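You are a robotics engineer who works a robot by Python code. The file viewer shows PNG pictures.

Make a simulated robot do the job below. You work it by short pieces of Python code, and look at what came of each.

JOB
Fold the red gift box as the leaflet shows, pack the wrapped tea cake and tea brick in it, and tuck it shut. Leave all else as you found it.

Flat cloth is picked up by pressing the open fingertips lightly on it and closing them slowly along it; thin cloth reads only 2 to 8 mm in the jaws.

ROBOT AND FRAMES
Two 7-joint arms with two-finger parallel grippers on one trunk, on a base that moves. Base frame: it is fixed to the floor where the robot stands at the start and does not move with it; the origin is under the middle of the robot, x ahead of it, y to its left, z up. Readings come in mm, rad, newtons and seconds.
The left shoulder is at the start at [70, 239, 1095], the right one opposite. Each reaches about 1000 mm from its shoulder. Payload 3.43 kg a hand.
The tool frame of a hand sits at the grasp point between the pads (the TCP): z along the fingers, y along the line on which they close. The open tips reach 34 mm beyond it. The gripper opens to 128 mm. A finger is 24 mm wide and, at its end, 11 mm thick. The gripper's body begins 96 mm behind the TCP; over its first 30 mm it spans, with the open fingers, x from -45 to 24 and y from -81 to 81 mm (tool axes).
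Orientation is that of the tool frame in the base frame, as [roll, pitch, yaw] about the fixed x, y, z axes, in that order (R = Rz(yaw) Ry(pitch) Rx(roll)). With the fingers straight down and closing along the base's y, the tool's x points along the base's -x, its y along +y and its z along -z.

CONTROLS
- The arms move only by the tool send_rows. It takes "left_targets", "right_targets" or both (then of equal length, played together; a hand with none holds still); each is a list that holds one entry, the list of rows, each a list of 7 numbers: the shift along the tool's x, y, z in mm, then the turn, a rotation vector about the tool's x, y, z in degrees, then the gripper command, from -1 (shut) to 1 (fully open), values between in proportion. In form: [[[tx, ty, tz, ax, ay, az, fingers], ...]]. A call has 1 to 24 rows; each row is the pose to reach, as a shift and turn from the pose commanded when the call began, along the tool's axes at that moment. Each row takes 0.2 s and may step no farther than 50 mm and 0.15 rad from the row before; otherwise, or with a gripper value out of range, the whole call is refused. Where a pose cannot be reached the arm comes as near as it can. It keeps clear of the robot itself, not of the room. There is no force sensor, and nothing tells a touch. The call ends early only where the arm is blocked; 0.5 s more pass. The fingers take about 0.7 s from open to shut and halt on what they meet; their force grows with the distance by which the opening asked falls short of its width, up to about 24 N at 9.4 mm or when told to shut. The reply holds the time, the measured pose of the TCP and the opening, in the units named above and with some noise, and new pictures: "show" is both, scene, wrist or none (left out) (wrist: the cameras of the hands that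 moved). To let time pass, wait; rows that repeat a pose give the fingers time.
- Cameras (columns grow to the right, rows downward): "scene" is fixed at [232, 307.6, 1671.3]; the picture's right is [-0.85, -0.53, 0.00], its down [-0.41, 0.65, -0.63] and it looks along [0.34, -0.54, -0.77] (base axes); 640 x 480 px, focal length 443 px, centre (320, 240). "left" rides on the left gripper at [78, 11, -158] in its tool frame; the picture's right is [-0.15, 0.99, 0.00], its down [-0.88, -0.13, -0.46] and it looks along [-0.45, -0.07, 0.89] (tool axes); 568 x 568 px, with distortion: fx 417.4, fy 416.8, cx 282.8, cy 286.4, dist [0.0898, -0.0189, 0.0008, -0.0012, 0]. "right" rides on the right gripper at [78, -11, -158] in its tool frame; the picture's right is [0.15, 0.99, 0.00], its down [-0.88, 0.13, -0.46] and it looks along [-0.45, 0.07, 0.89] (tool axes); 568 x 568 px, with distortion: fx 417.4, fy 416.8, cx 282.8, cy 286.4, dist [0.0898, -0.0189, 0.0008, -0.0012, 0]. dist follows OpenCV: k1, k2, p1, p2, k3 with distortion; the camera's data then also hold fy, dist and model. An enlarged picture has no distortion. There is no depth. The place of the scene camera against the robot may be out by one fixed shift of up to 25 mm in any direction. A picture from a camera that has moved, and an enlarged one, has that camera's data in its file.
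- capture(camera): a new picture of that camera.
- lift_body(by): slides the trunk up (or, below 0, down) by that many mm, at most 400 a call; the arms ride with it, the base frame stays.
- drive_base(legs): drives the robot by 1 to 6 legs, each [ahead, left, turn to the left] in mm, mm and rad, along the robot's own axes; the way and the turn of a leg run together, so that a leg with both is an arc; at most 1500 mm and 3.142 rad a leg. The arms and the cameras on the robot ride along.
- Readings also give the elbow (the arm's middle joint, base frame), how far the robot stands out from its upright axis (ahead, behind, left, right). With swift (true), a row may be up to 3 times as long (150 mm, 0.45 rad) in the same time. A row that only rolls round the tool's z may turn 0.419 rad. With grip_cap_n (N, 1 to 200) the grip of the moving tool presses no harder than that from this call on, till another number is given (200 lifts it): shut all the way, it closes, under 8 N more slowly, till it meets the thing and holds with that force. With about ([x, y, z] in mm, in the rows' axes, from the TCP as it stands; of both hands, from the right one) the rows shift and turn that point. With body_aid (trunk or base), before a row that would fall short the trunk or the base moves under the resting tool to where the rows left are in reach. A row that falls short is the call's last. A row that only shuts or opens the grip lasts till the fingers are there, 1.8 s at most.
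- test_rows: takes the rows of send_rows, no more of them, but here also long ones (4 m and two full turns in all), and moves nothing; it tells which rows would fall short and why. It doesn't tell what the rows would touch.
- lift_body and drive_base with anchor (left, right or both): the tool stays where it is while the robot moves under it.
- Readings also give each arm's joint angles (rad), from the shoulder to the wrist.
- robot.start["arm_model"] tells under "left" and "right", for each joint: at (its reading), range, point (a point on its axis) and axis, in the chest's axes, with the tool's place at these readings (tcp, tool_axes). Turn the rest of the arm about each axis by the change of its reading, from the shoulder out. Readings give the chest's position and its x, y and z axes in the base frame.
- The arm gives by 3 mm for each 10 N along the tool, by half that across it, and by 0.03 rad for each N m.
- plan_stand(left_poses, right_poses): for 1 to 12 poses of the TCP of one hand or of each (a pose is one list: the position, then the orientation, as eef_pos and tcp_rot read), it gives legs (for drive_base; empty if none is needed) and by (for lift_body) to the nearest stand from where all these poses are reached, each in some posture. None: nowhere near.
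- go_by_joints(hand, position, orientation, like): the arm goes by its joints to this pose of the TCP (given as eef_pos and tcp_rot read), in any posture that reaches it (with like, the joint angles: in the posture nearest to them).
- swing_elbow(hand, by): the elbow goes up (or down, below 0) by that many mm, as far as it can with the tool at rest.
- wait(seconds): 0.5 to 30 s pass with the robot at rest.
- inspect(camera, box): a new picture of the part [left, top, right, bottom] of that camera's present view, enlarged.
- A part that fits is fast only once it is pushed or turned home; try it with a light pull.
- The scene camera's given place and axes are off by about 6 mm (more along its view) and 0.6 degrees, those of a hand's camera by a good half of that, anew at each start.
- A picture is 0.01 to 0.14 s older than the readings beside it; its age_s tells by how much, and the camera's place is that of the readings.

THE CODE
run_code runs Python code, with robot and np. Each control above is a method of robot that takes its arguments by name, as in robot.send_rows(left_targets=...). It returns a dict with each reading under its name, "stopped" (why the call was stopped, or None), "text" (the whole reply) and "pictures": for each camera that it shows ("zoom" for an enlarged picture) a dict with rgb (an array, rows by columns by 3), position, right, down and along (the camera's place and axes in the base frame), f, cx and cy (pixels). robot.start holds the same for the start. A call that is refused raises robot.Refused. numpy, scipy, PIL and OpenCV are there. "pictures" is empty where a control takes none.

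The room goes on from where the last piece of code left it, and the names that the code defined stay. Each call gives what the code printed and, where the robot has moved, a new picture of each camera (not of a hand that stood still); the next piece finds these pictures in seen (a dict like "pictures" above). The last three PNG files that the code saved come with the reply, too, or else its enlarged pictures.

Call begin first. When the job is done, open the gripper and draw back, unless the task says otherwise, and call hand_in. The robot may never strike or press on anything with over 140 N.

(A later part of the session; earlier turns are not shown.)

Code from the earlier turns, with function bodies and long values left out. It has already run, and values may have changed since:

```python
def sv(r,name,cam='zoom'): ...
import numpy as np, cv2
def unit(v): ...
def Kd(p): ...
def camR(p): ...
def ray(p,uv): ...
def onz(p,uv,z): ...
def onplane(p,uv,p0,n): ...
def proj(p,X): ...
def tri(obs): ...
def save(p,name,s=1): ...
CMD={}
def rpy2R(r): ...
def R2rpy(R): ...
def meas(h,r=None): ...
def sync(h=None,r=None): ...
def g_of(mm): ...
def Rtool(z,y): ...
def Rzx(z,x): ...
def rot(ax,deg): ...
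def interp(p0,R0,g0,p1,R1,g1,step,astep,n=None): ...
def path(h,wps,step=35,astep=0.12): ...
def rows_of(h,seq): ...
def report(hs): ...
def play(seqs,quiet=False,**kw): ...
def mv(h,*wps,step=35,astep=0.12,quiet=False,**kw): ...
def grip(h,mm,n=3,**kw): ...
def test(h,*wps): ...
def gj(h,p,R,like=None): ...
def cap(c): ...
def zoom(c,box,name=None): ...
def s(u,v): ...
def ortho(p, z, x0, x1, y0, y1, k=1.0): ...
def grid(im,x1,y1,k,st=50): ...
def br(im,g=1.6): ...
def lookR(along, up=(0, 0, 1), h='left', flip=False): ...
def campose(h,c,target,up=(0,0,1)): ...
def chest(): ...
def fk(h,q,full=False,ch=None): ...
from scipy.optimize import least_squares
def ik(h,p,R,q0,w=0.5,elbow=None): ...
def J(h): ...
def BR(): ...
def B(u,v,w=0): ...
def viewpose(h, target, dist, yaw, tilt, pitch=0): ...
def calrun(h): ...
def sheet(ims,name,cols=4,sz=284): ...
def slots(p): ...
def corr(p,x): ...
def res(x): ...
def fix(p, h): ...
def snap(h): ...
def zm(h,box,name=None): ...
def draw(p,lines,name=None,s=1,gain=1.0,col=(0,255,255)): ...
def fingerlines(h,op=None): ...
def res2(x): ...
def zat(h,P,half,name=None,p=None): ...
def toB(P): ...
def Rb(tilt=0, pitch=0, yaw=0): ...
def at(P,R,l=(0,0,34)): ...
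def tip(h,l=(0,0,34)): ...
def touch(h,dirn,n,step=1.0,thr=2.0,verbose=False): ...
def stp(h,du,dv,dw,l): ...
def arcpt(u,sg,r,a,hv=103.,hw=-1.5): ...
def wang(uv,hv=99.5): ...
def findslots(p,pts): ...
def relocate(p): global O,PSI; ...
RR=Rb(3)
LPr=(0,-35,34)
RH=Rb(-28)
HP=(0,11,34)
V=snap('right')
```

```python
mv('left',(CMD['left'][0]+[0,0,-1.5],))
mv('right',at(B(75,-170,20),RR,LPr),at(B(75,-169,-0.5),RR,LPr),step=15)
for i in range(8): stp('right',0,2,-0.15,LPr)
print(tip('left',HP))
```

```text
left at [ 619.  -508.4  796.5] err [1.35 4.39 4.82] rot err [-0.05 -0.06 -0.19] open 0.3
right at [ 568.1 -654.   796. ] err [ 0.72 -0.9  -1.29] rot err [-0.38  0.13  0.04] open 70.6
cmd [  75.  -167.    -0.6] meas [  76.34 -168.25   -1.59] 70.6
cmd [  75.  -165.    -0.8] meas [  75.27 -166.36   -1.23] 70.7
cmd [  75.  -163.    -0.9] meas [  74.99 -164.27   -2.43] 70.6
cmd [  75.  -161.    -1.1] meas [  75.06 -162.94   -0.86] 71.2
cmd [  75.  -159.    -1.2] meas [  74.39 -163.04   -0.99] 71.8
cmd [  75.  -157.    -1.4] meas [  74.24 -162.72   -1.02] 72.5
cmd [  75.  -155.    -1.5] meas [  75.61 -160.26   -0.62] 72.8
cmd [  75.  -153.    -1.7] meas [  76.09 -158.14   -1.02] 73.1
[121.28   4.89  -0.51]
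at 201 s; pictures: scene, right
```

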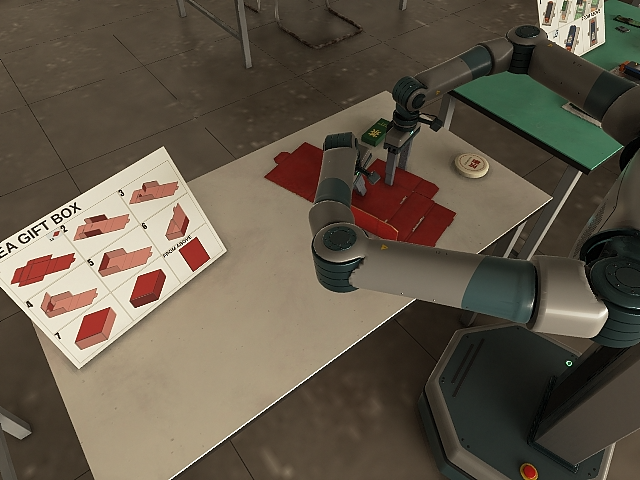

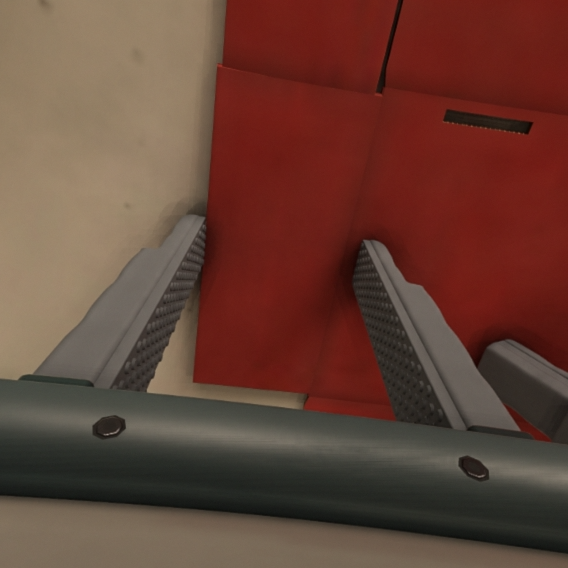

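```python
stp('right',0,0,-1.5,LPr)
mv('right',*[at(arcpt(75,-1,59,a,hv=94,hw=-2),RR,LPr) for a in (0,1,2,3,4.5,6,8,10,12)])
print(tip('right',LPr),tip('left',HP))
save(snap('left'),'a.png')
```

```text
cmd [  75.  -153.    -3.2] meas [  76.09 -158.14   -1.12] 73.1
right at [ 568.1 -641.1  806.3] err [ 0.07 -5.28 -1.75] rot err [-1.29  0.4  -0.64] open 73.1
[  74.67 -157.79    9.28] [121.21   4.92  -0.52]
at 204 s; pictures: scene, right, a.png
```

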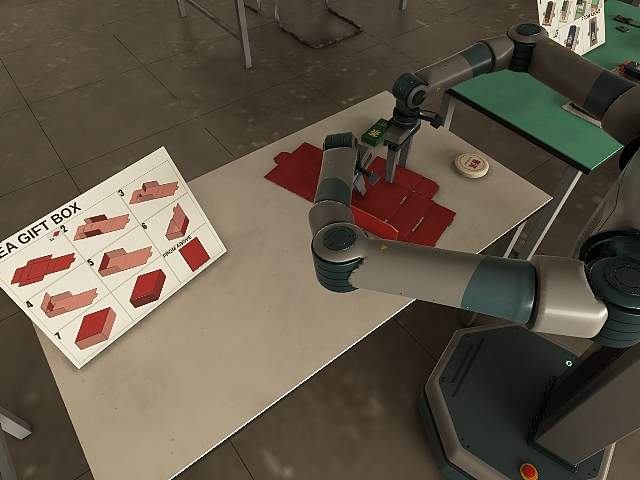

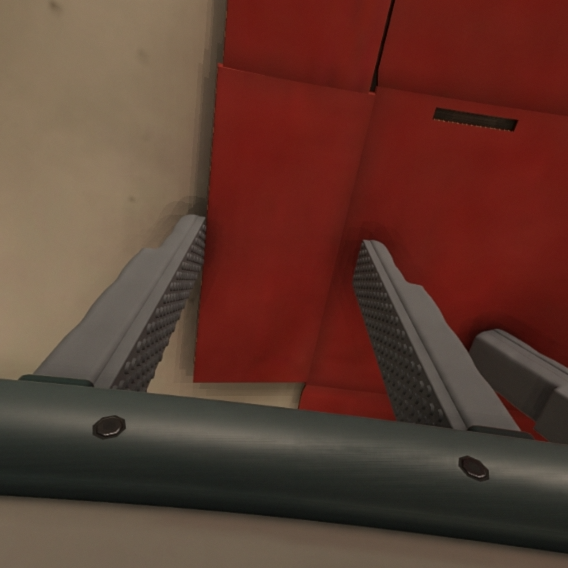

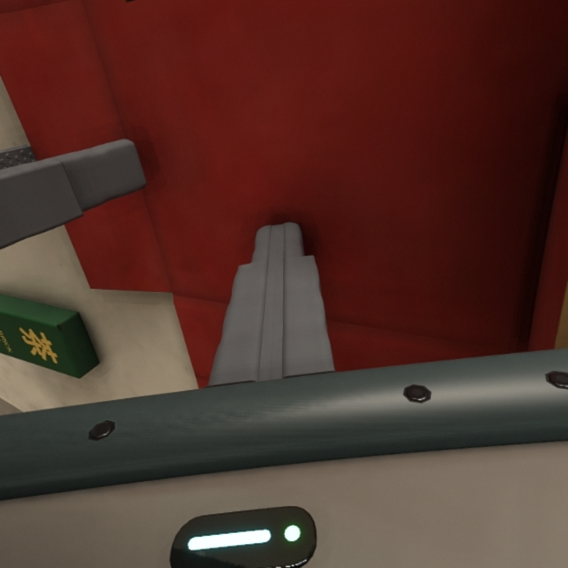

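```python
wps=[at(arcpt(75,-1,59,a,hv=94),Rb(np.interp(a,[25,60],[3,15])),LPr) for a in range(15,61,5)]
wps+=[at(arcpt(75,-1,55,70,hv=94),Rb(18),LPr),at(arcpt(75,-1,52,80,hv=94),Rb(20),LPr)]
print(test('right',*wps))
mv('right',*wps)
save(snap('left'),'a.png')
mv('right',at(B(75,-150,42),Rb(15),LPr),at(B(42,-150,42),Rb(10),LPr),step=12)
V=snap('right')
```

```text
every row is in reach
right at [ 569.3 -601.8  868.9] err [-0.1  -2.73 13.27] rot err [-1.99 -0.2  -0.48] open 70.4
right at [ 536.4 -638.4  844.1] err [ 1.46 -0.92  0.54] rot err [-0.17  0.01 -0.13] open 70.4
at 209 s; pictures: scene, right, a.png
```

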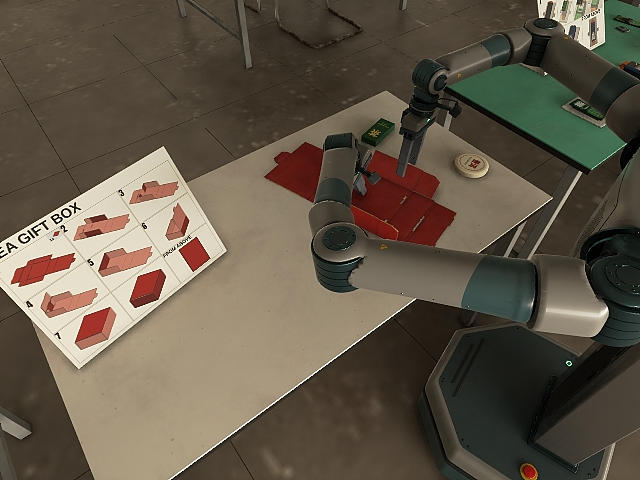

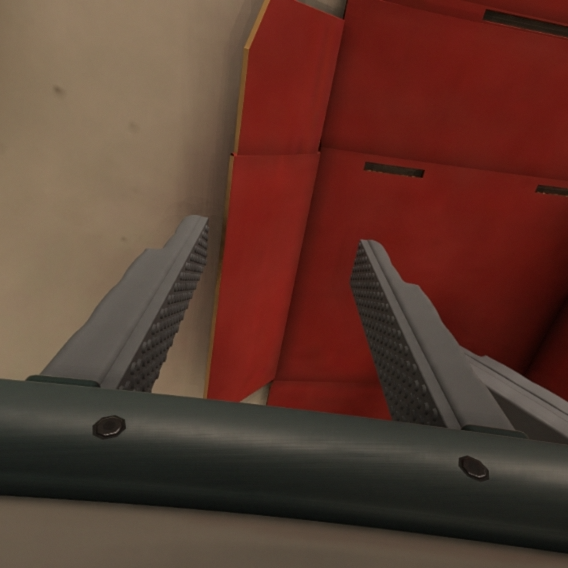

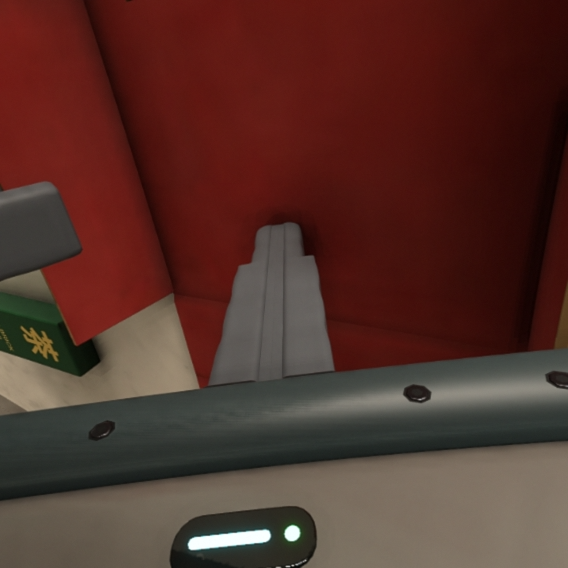

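```python
for n,uv in dict(hinge_front=(320,152),hinge_back=(271,381),slotA=(365,163),slotC=(424,171)).items():
    print(n,toB(onz(V,uv,762)).round(1))
a,b=onz(V,(320,152),762),onz(V,(271,381),762)
PSI=np.degrees(np.arctan2(*(b-a)[[1,0]])); print(PSI)
O=a-BR()@[2.6,-101.5,0]; O[2]=762; print(O)
print(tip('left',HP),tip('right',LPr))
```

```text
hinge_front [  4.4 -93.9   0. ]
hinge_back [163.5 -99.6   0. ]
slotA [  7.3 -67.    0. ]
slotC [  8.1 -30.4   0. ]
-4.167719761522638
[ 503.18 -507.16  762.  ]
[115.97   0.58  -0.79] [  43.62 -157.15   42.62]
at 209 s; pictures: none, as the robot has not moved
```

```python
U=BR()[:,0]
wps=[at(B(42,-156,33),Rb(10),LPr),at(arcpt(42,-1,56,45),Rb(10),LPr)]+[at(arcpt(42,-1,np.interp(a,[50,80],[55,51]),a),Rb(np.interp(a,[60,128],[10,25])),LPr) for a in (55,65,75,85,95,105)]
mv('right',*wps,step=6)
wps=[at(arcpt(42,-1,51,a),Rb(np.interp(a,[60,128],[10,25])),LPr) for a in (115,125,133)]
mv('right',*wps,step=6); print(tip('right',LPr))
VL=snap('left');save(VL,'a.png')
mv('right',at(arcpt(42,-1,51,110),Rb(20),LPr),at(B(42,-130,50),Rb(10),LPr),step=10)
robot.wait(seconds=1)
VL=snap('left');save(VL,'b.png')
```

```text
right at [ 540.9 -579.3  852.1] err [ 0.81 -0.79 -1.56] rot err [-0.3  -0.04  0.07] open 70.8
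right at [ 540.8 -561.4  842.6] err [-0.57 -0.46 -0.81] rot err [-0.24 -0.33  0.01] open 70.7
[ 41.74 -68.89  35.06]
right at [ 538.  -611.8  849.7] err [ 0.31 -0.42 -1.86] rot err [-0.15  0.24 -0.16] open 70.4
at 217 s; pictures: scene, right, a.png, b.png
```

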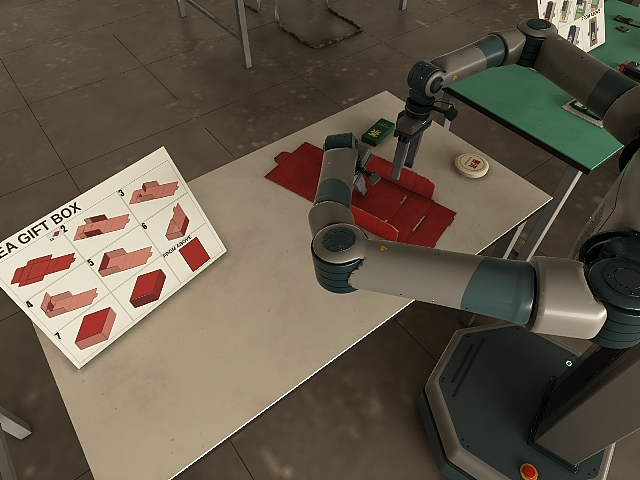

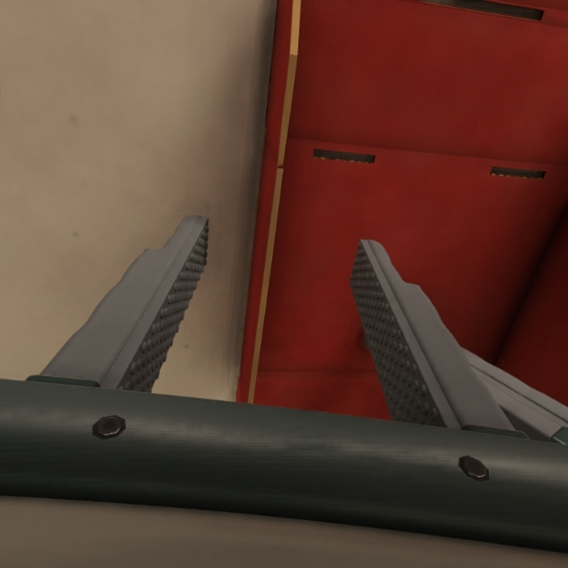

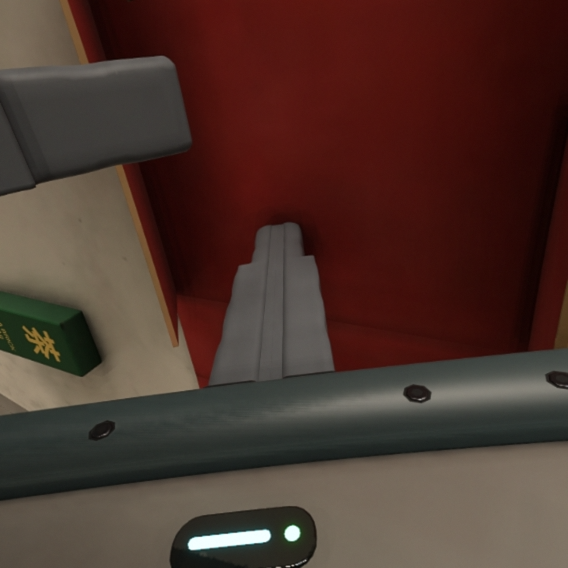

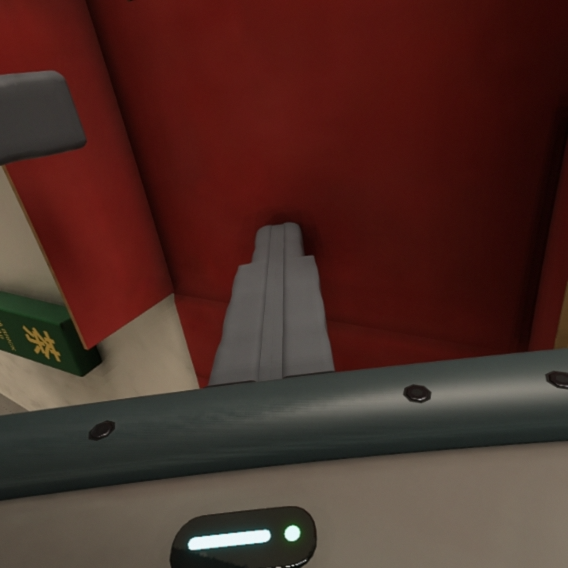

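```python
V=snap('right')
print(toB(onplane(VL,(87,348),B(161,0),U)),toB(onz(VL,(174,293),762)),toB(onplane(VL,(177,345),B(161,0),U)))
print(toB(onz(V,(283,168),762+64.5)),toB(onz(V,(255,400),762+64.5)))
open('/workdir/box.py','w').write('''
ST=dict(L=89,R=89,eL=0,eR=0,F=0,r1=0,r2=0,K=0,lid=0,tab=0)
def T4(R=np.eye(3),t=(0,0,0)):
    M=np.eye(4);M[:3,:3]=R;M[:3,3]=t;return M
def frames(st=None):
    s=dict(ST); s.update(st or {}); W=T4(BR(),O); f={'base':W}
    f['L']=W@T4(rot([1,0,0],s['L']),(0,101.5,0)); f['R']=W@T4(rot([1,0,0],-s['R']),(0,-101.5,0))
    f['eL']=f['L']@T4(rot([0,1,0],s['eL']),(3,0,0)); f['eR']=f['R']@T4(rot([0,1,0],s['eR']),(3,0,0))
    f['F']=W@T4(rot([0,1,0],s['F']),(0,0,0)); f['r1']=f['F']@T4(rot([0,1,0],s['r1']),(-67,0,0)); f['r2']=f['r1']@T4(rot([0,1,0],s['r2']),(-5,0,0))
    f['K']=W@T4(rot([0,1,0],-s['K']),(161.5,0,0)); f['lid']=f['K']@T4(rot([0,1,0],-s['lid']),(69,0,0)); f['tab']=f['lid']@T4(rot([0,1,0],-s['tab']),(160,0,0))
    return f
def rect(a,b,c,d): return [(a,c),(b,c),(b,d),(a,d),(a,c)]
SH={'base':[rect(0,161.5,-101.5,101.5),rect(5,9.7,37.5,74),rect(5,9.7,-74,-37.5)],'L':[rect(3,161,0,65.5)],'R':[rect(3,161,-65.5,0)],
 'eL':[[(0,3),(-58.5,3),(-58.5,54),(-38,65),(0,65)]],'eR':[[(0,-3),(-58.5,-3),(-58.5,-54),(-38,-65),(0,-65)]],
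 'F':[rect(-67,0,-102,102)],'r1':[rect(-5,0,-34,34)],'r2':[[(0,98),(-61,95.5),(-61,73),(-64,72),(-64,40),(-61,39),(-61,-39),(-64,-40),(-64,-72),(-61,-73),(-61,-95.5),(0,-98),(0,98)]],
 'K':[rect(0,69,-102,102)],'lid':[rect(0,160,-102,102)],'tab':[[(0,30),(14,30),(30,19),(30,-19),(14,-30),(0,-30)]]}
def PT(k,x,y,z=0,st=None): return (frames(st)[k]@np.array([x,y,z,1.]))[:3]
def boxlines(st=None,keys=None):
    f=frames(st); return [[(f[k]@np.array([x,y,0,1.]))[:3] for x,y in L] for k in (keys or SH) for L in SH[k]]
''')
exec(open('/workdir/box.py').read())
draw(V,boxlines(),'a.png',1.5,1.3); draw(VL,boxlines(),'b.png',1.5,1.3)
```

```text
[ 161.   -104.82   61.35] [159.09 -96.39   0.  ] [161.   -57.14  42.86]
[   3.16 -103.19   64.5 ] [ 126.84 -100.15   64.5 ]
at 217 s; pictures: a.png, b.png
```

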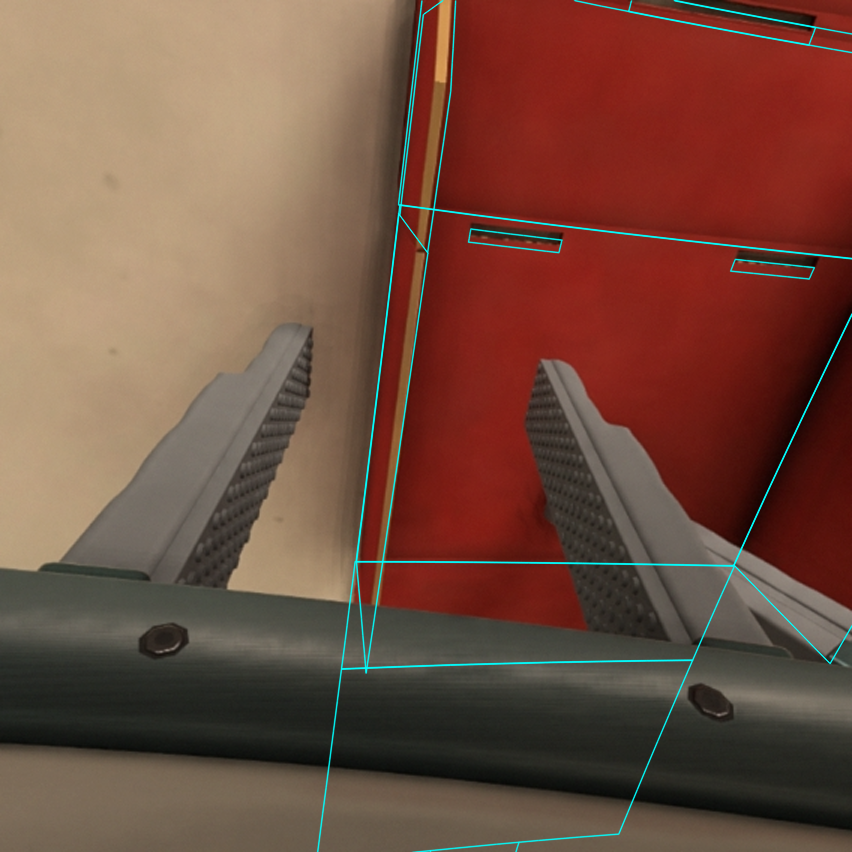

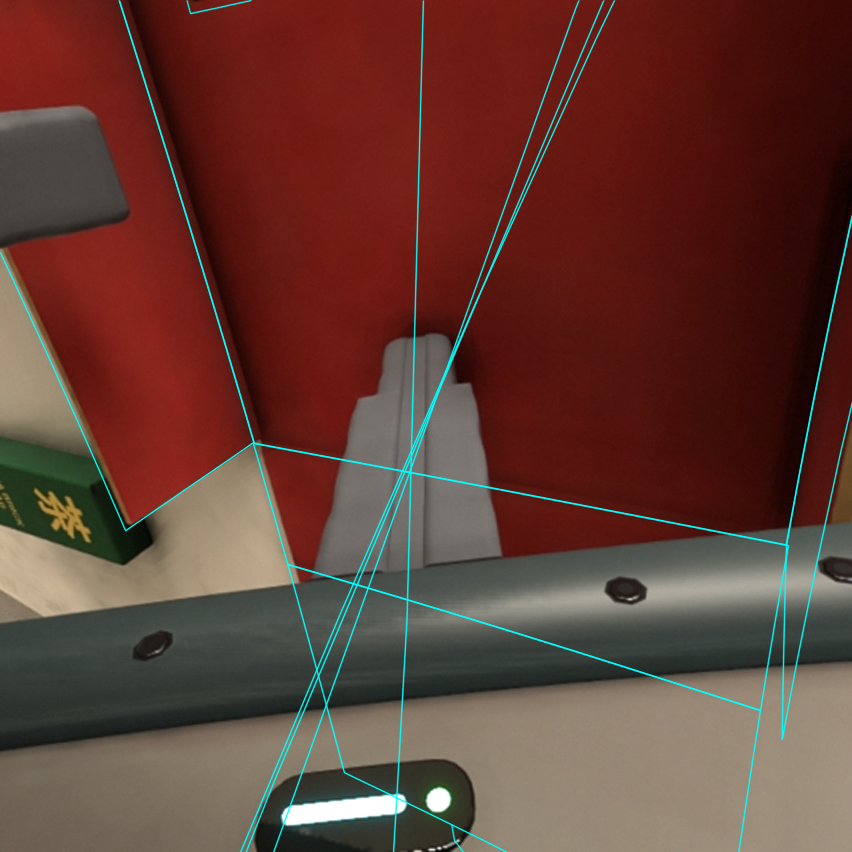

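```python
src=open('/workdir/box.py').read()
def draw(p,lines,name=None,s=1,gain=1.0,col=(0,255,255)):
    im=cv2.resize(br(p['rgb'],gain),None,fx=s,fy=s,interpolation=cv2.INTER_CUBIC)
    for L in lines:
        L=np.array(L,float)
        if len(L)==1:
            uv=(proj(p,L)[0]+.5)*s-.5; cv2.drawMarker(im,tuple(int(round(a)) for a in uv),col,0,9,1); continue
        pts=np.vstack([np.linspace(a,b,12) for a,b in zip(L[:-1],L[1:])])
        d=pts-p['position']; ok=(d@p['along'])/np.linalg.norm(d,axis=1)>0.66
        uv=np.round(((proj(p,pts)+.5)*s-.5)*8)
        for i in range(len(pts)-1):
            if ok[i] and ok[i+1]: cv2.line(im,tuple(map(int,uv[i])),tuple(map(int,uv[i+1])),col,1,cv2.LINE_AA,3)
    if name: save(im,name)
    return im
wps=[at(arcpt(42,-1,51,a),Rb(np.interp(a,[90,128],[12,25])),LPr) for a in (100,115,125,136)]
mv('right',*wps,step=8)
mv('right',at(arcpt(42,-1,51,110),Rb(20),LPr),at(B(42,-130,50),Rb(10),LPr),step=10,quiet=True)
mv('right',at(B(42,-130,95),Rb(10),LPr),at(B(-40,-130,95),Rb(10,5))+(0,),quiet=True)
def earpt(sg,th,r=42,w=16,gap=0):
    t=np.radians(th); d=np.array([-np.cos(t),-sg*np.sin(t)]); n=np.array([-np.sin(t),sg*np.cos(t)])
    c=np.array([3,sg*101.5])+r*d+(12*abs(n[0])+11*abs(n[1])+2.5+gap)*n
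    return B(c[0],c[1],w)
RE=Rb(10,5)
mv('right',at(earpt(-1,0,gap=10,w=80),RE),at(earpt(-1,0,gap=10),RE),step=20)
mv('right',*[at(earpt(-1,t),RE) for t in range(0,91,10)],step=8)
draw(snap('right'),boxlines(dict(eR=90)),'a.png',1.5,1.3)
```

```text
right at [ 541.6 -560.   841.8] err [ 0.09 -0.96  0.27] rot err [-0.44  0.09 -0.16] open 70.7
right at [ 452.3 -634.2  810.9] err [ 0.49  0.44 -0.46] rot err [-0.14  0.07  0.06] open 0.0
right at [ 484.9 -570.4  810.5] err [ 0.9   0.92 -0.86] rot err [-0.    0.34  0.19] open 0.0
at 228 s; pictures: scene, right, a.png
```

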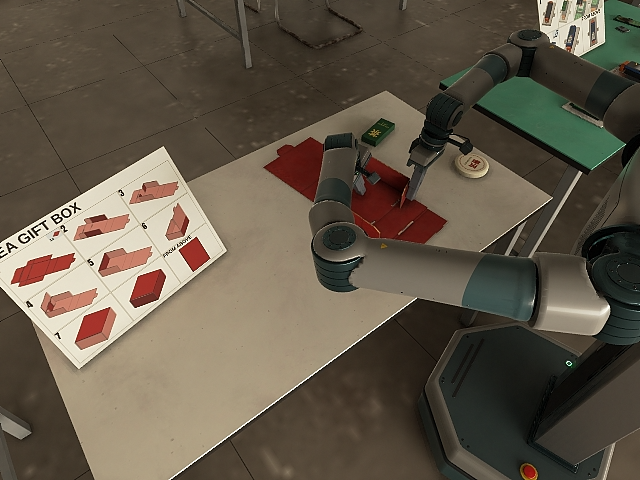

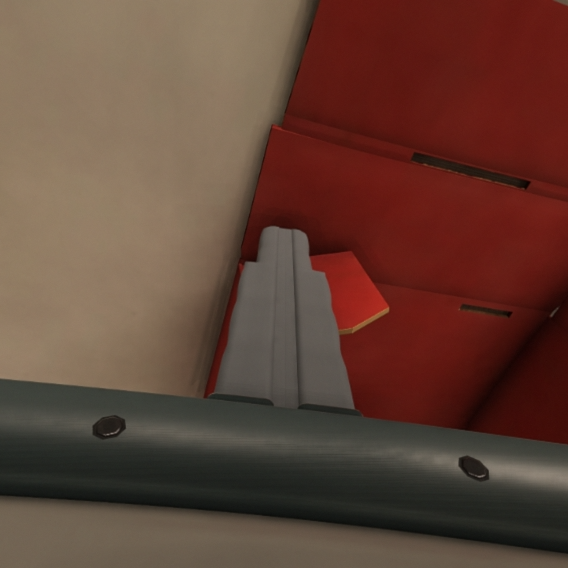

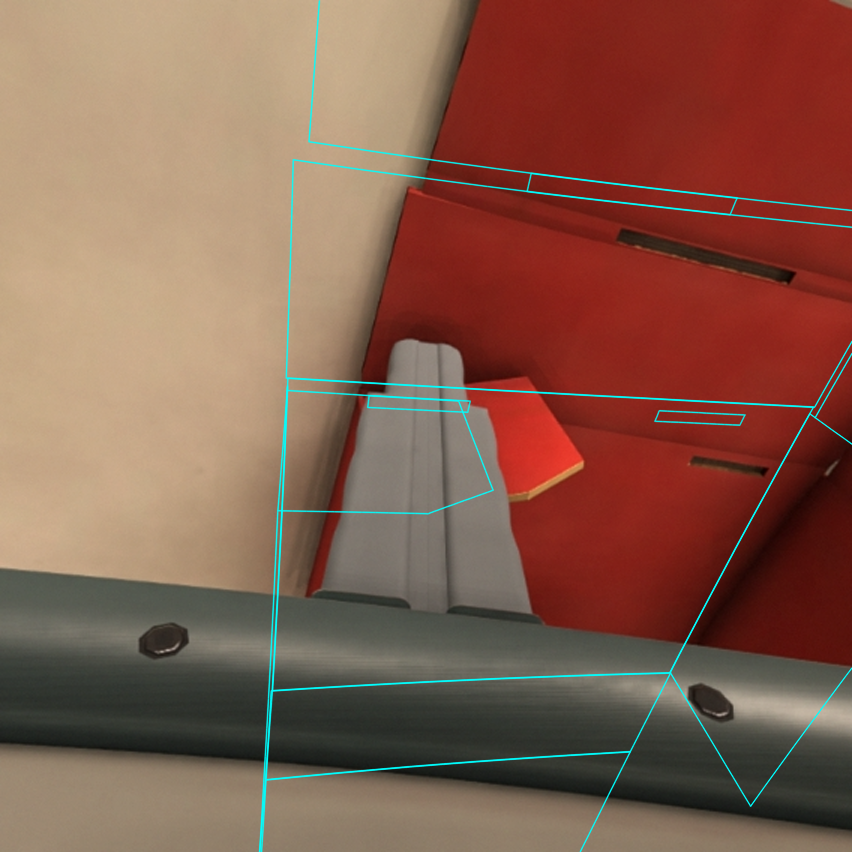

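```python
mv('right',at(B(-45,-75,20),RE),at(B(-45,-75,100),RE),(B(0,-200,200),Rb(0),128),quiet=True)
mv('left',(CMD['left'][0]+[0,0,100],),(B(30,10,170),Rb(0),128),quiet=True)
V=snap('left'); save(br(V['rgb'],1.3),'a.png',1.5)
```

```text
at 233 s; pictures: scene, right, left, a.png
```

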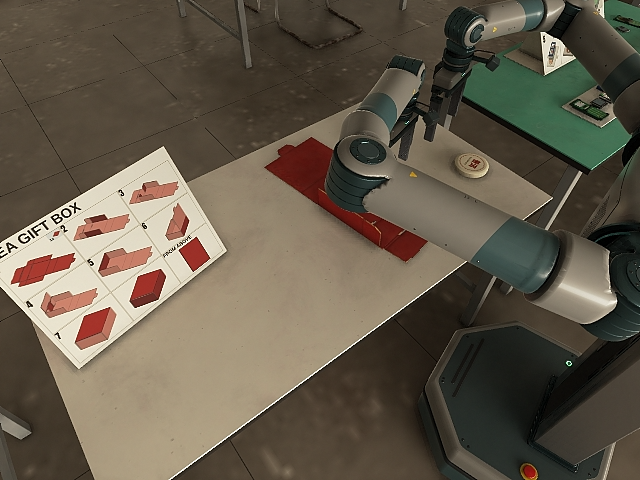

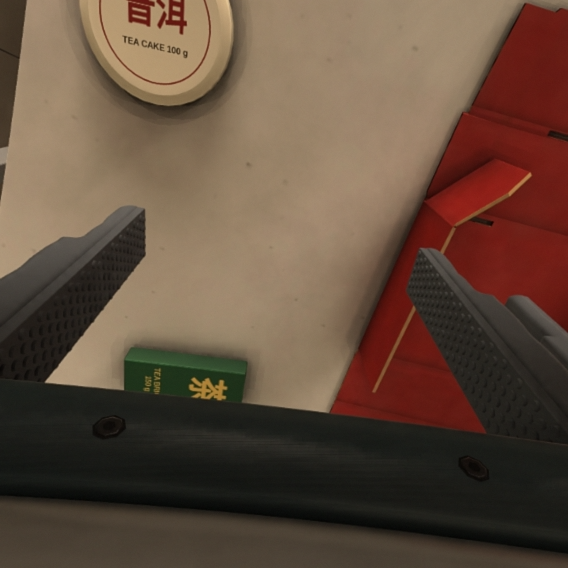

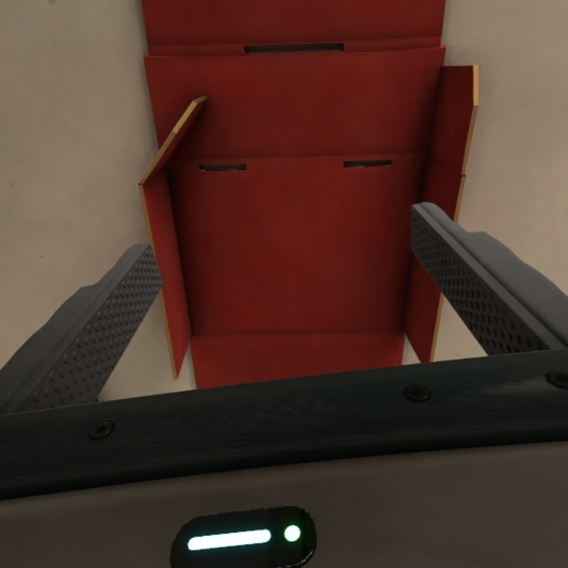

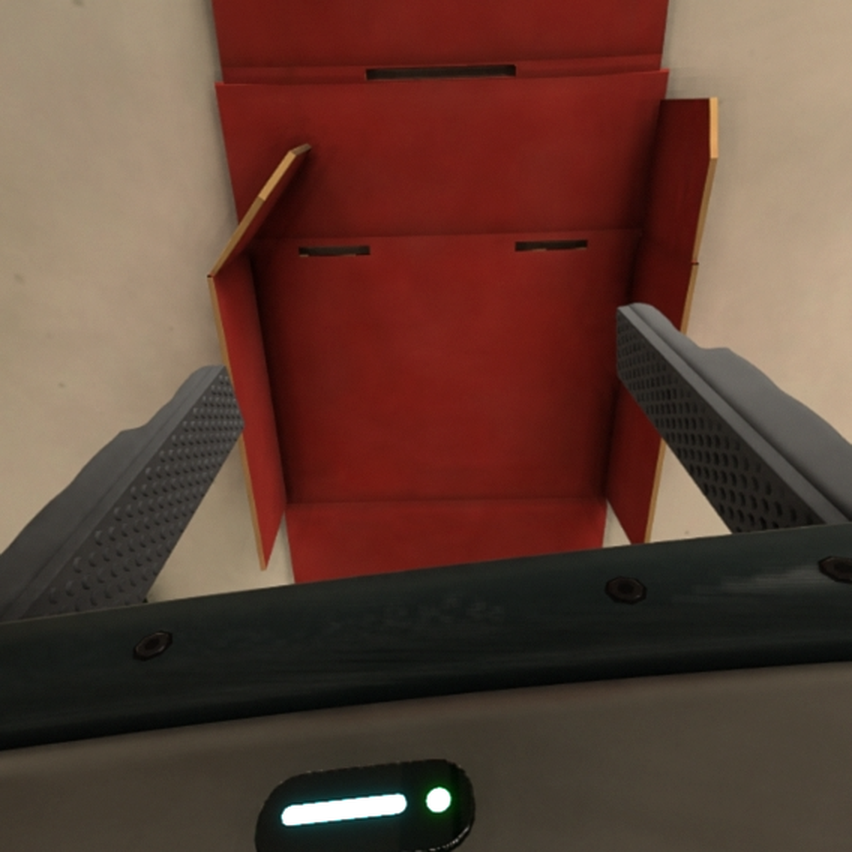

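```python
def fit(obs,keys=(),pose=True):
    global O,PSI
    def f(x):
        global O,PSI
        if pose: O=np.array([x[0],x[1],762.]); PSI=x[2]
        st=dict(zip(keys,x[3:]))
        e=[proj(p,PT(*m,st=st))[0]-np.array(uv) for p,uv,m in obs]
        return np.concatenate(e+[1e-3*(x-x0)])
    x0=np.r_[O[:2],PSI,[ST[k] for k in keys]]
    s_=least_squares(f,x0); e=f(s_.x); ST.update(dict(zip(keys,map(float,s_.x[3:]))))
    print('O',O,'psi',round(PSI,2),{k:round(v,1) for k,v in ST.items()},'res',np.linalg.norm(e[:2*len(obs)].reshape(-1,2),axis=1).round(1))
fit([(V,s(334,251),('base',7.3,-55.7)),(V,s(552,246),('base',7.3,55.7)),(V,s(286,503),('base',161.5,-101.5)),(V,s(607,497),('base',161.5,101.5)),(V,s(216,84),('F',-67,-102)),(V,s(669,70),('F',-67,102)),
     (V,s(214,277),('R',3,-65.5)),(V,s(265,569),('R',161,-65.5)),(V,s(692,264),('L',3,65.5)),(V,s(709,98),('eL',-58.5,54)),(V,s(300,151),('eR',-58.5,-54))],keys=('L','R','eL','eR'))
draw(V,boxlines(),'a.png',1.5,1.3)
```

```text
O [ 517.99 -484.04  762.  ] psi -11.62 {'L': 90.9, 'R': 94.4, 'eL': 0.9, 'eR': 41.0, 'F': 0, 'r1': 0, 'r2': 0, 'K': 0, 'lid': 0, 'tab': 0} res [0.4 0.3 2.  1.1 2.  1.8 1.6 2.5 0.2 0.5 2.2]
at 233 s; pictures: a.png
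```

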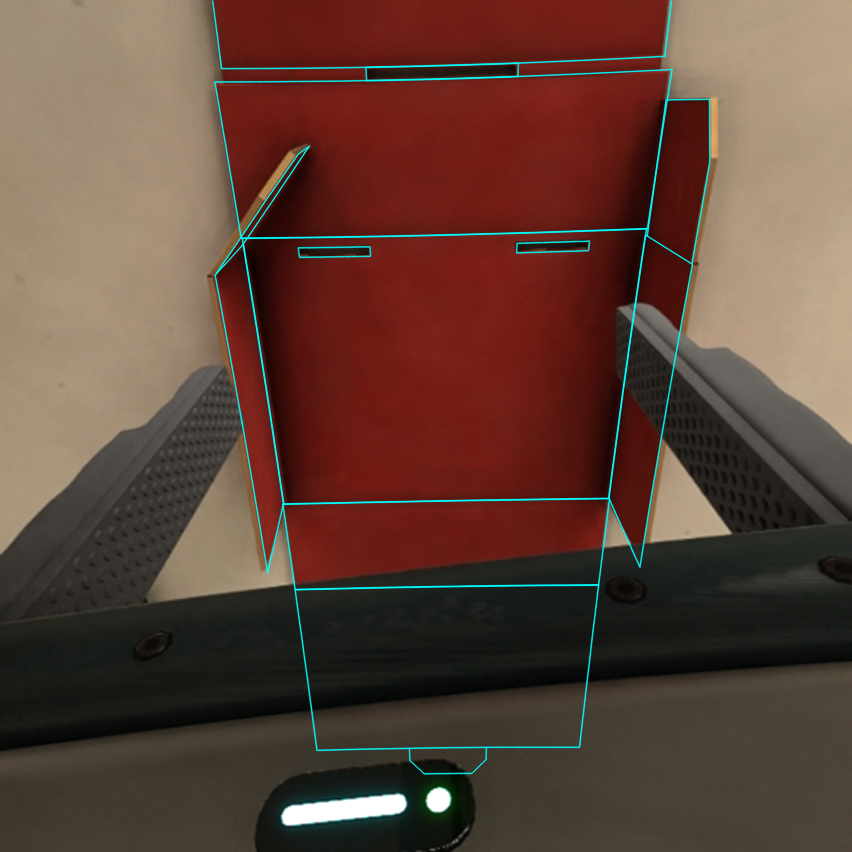

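```python
def pin(h,u,v,R,l=(0,0,34),op=128,w0=100,press=4.0):
    mv(h,at(B(u,v,w0),R,l)+(op,),at(B(u,v,4),R,l),quiet=True)
    mv(h,at(B(u,v,-1),R,l),step=3,quiet=True)
    for i in range(5):
        lag=meas(h)[0][2]-CMD[h][0][2]
        if lag>press-0.7: break
        mv(h,(CMD[h][0]-[0,0,min(3,press-lag)],),quiet=True)
    print(h,'pinned: tip',tip(h,l),'lag',meas(h)[0]-CMD[h][0])
pin('left',142,0,Rb(0),press=4.5)
RE=Rb(10,18)
wps=[at(earpt(-1,40,gap=12,w=90),RE)+(0,),at(earpt(-1,40,gap=12),RE)]
mv('right',*wps,step=25)
mv('right',*[at(earpt(-1,t),RE) for t in range(40,121,10)],step=8)
draw(snap('right'),boxlines(dict(eR=120)),'a.png',1.5,1.3)
mv('right',*[at(earpt(-1,t,gap=g),RE) for t,g in ((100,2),(80,5),(60,12))],step=10)
V=snap('right'); draw(V,boxlines(dict(eR=80)),'b.png',1.5,1.3)
```

```text
left pinned: tip [141.6    1.05   1.7 ] lag [-0.28  1.15  4.4 ]
right at [ 440.4 -574.6  810.3] err [ 1.44 -1.05  0.46] rot err [ 0.05  0.12 -0.02] open 0.0
right at [ 502.2 -545.4  807. ] err [-1.   -1.56 -2.84] rot err [ 0.01  0.19 -0.03] open 0.0
right at [ 448.9 -556.4  809.1] err [ 1.93  0.77 -0.74] rot err [ 0.14  0.04 -0.04] open 0.0
at 244 s; pictures: scene, right, left, a.png, b.png
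```

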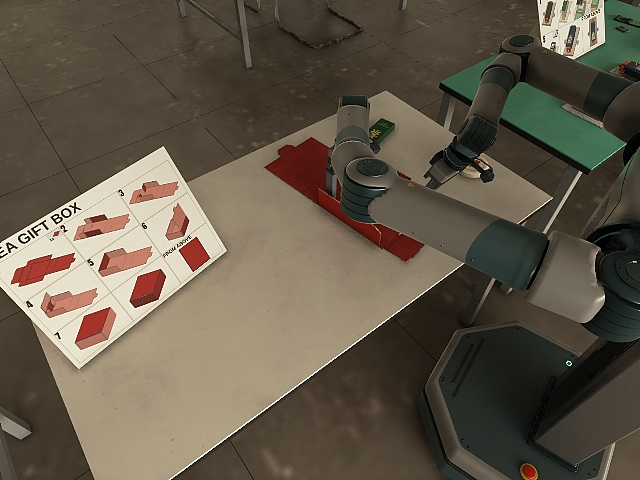

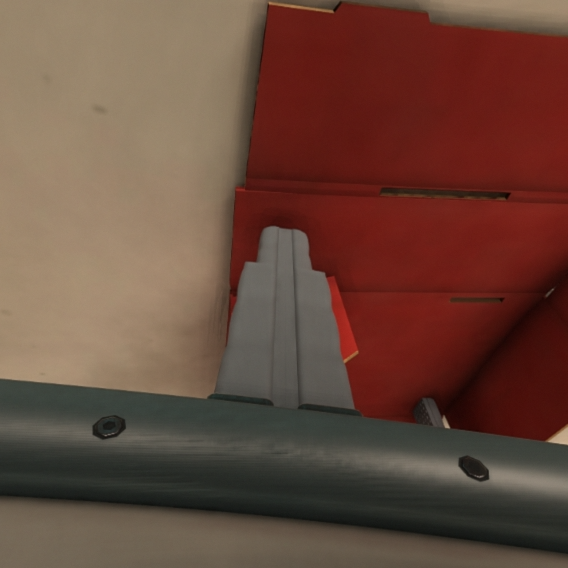

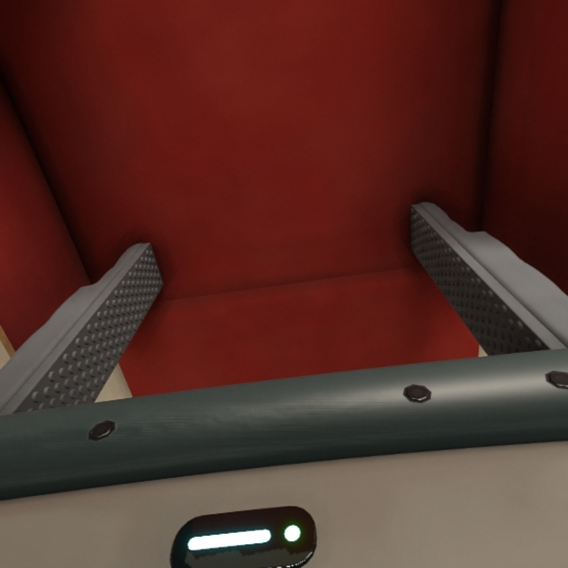

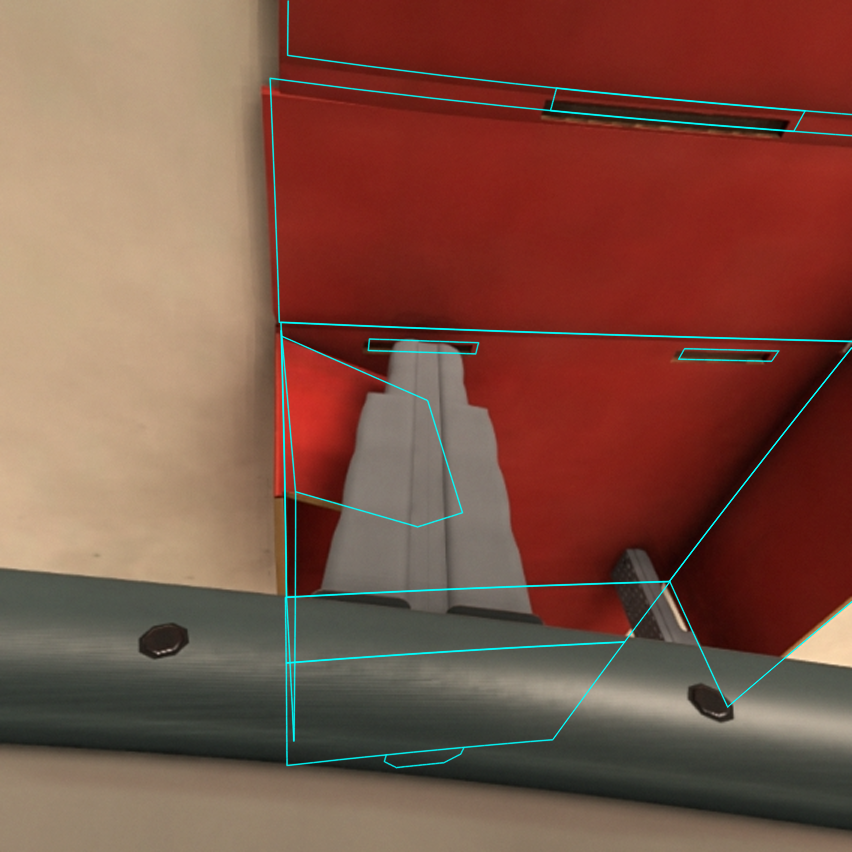

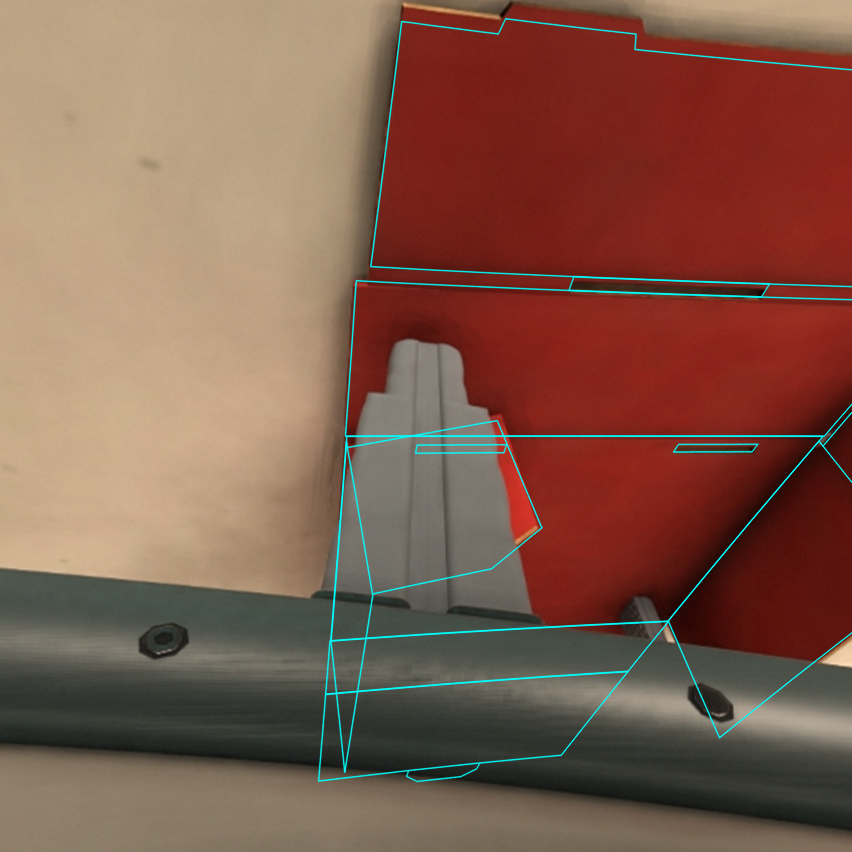

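```python
mv('right',(CMD['right'][0]+[0,0,90],),(B(0,-260,200),Rb(0),128),quiet=True)
mv('left',(CMD['left'][0]+[0,0,110],),(B(0,240,170),Rb(0),0),quiet=True)
mv('right',(B(30,-10,170),Rb(0),128),quiet=True)
V=snap('right'); ST['eR']=80; relocate(V); draw(V,boxlines(),'c.png',1.5,1.3)
pin('right',142,0,Rb(0),press=4.5)
RE=Rb(-10,18)
mv('left',at(earpt(1,0,gap=12,w=90),RE)+(0,),at(earpt(1,0,gap=12),RE),step=25)
mv('left',*[at(earpt(1,t),RE) for t in range(0,121,10)],step=8)
draw(snap('left'),boxlines(dict(eL=120)),'a.png',1.5,1.3)
mv('left',*[at(earpt(1,t,gap=g),RE) for t,g in ((100,2),(80,5),(60,12))],step=10)
mv('left',(CMD['left'][0]+[0,0,70],),(B(-60,60,140),Rb(0,10),128),quiet=True)
V=snap('left'); draw(V,boxlines(dict(eL=80)),'b.png',1.5,1.3)
```

```text
shift [0.23 0.24] psi -11.712239665791538 slot gap 111.21550251200304
right pinned: tip [143.74   0.94   1.6 ] lag [1.84 0.63 4.5 ]
left at [ 496.4 -343.2  809.1] err [-0.26  0.7  -0.74] rot err [-0.15  0.21 -0.03] open 0.2
left at [ 528.2 -422.   810.2] err [-0.13  1.05  0.36] rot err [-0.03  0.25  0.  ] open 0.2
left at [ 481.8 -386.   810. ] err [-0.18  2.53  0.16] rot err [-0.17  0.04 -0.03] open 0.2
at 265 s; pictures: scene, right, left, c.png, a.png, b.png
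```

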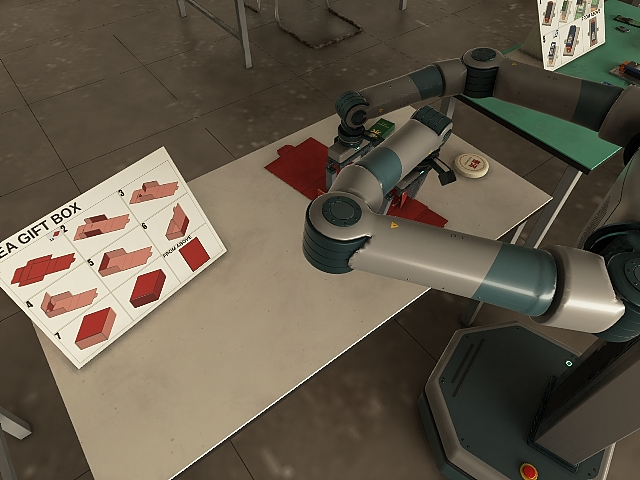

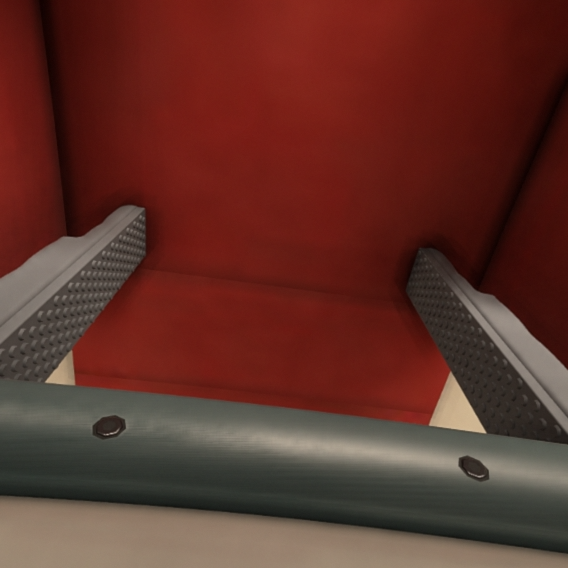

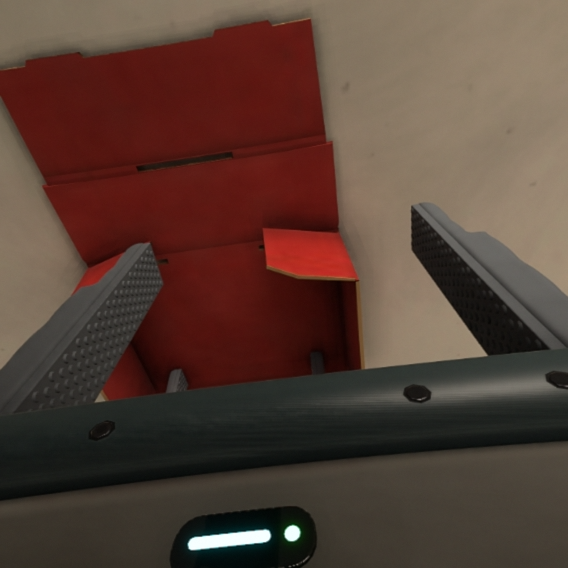

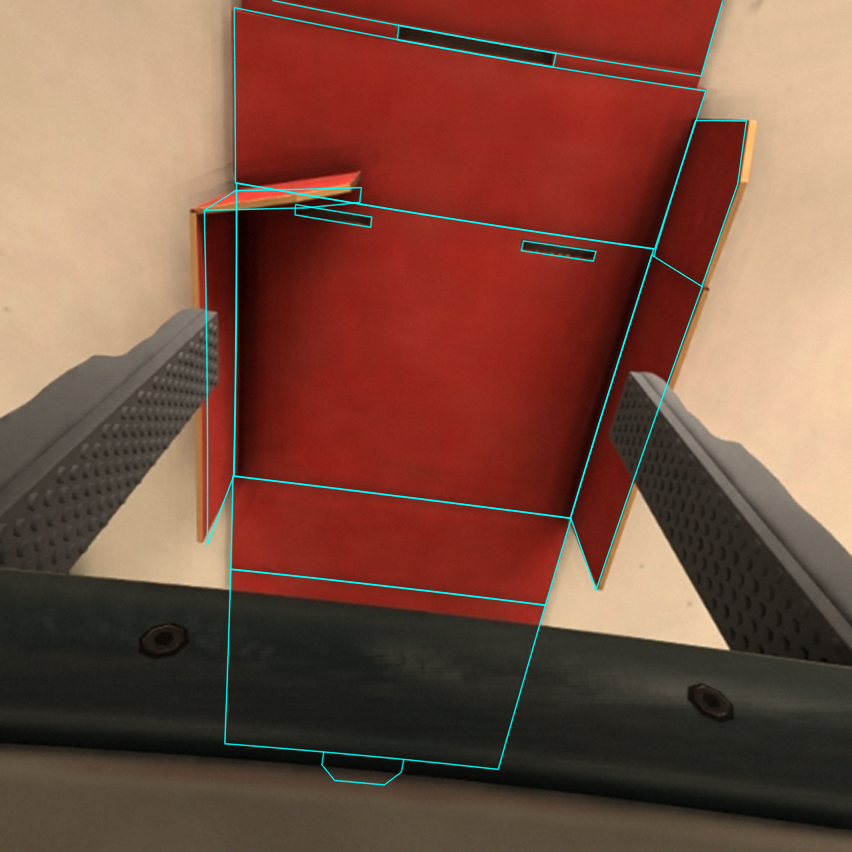

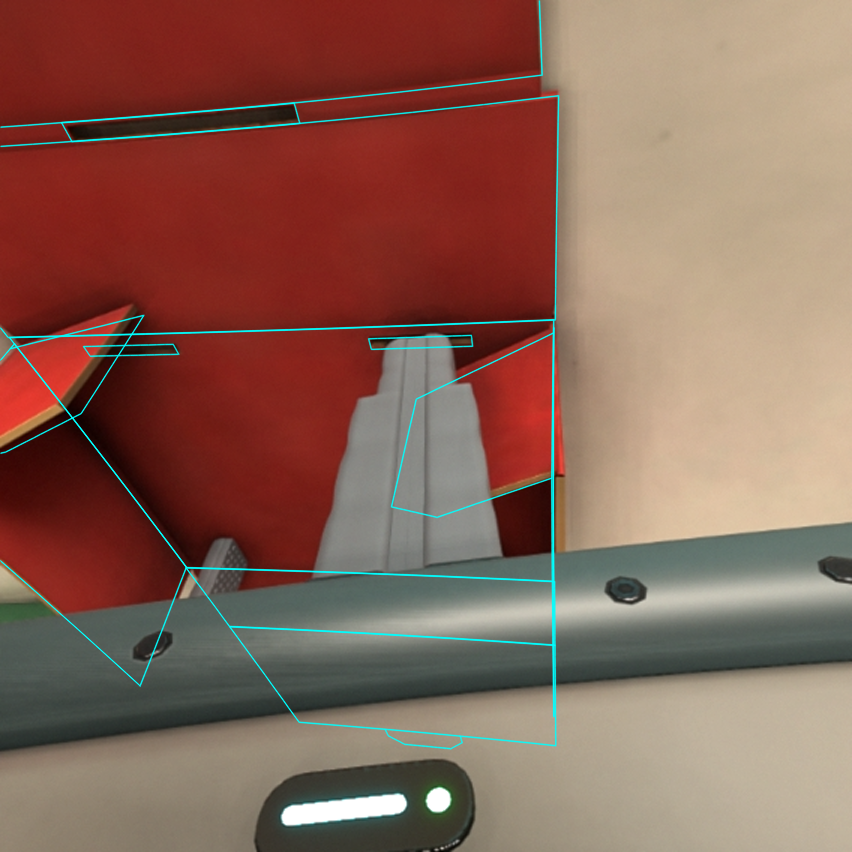

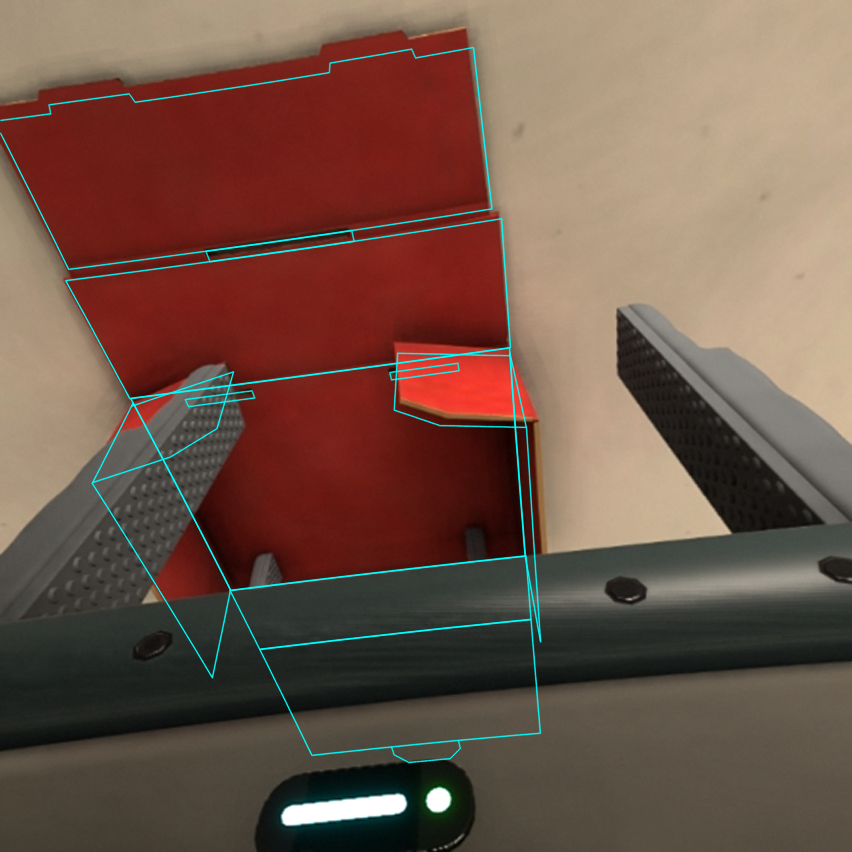

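```python
mv('left',at(earpt(1,70,gap=12,w=90),RE)+(0,),at(earpt(1,70,gap=12),RE),step=25,quiet=True)
mv('left',*[at(earpt(1,t),RE) for t in (80,95,110,120,131)],step=8)
mv('left',*[at(earpt(1,t,gap=g),RE) for t,g in ((110,2),(90,5),(75,14))],step=10,quiet=True)
wps=[at(B(-35,0,16),RE),at(earpt(-1,75,gap=14),RE)]+[at(earpt(-1,t),RE) for t in (85,100,110,120,130)]
print(test('left',*wps))
```

```text
left at [ 535.4 -421.9  809.4] err [-1.39  1.31 -0.44] rot err [-0.04  0.19  0.  ] open 0.1
every row is in reach
at 271 s; pictures: scene, left
```

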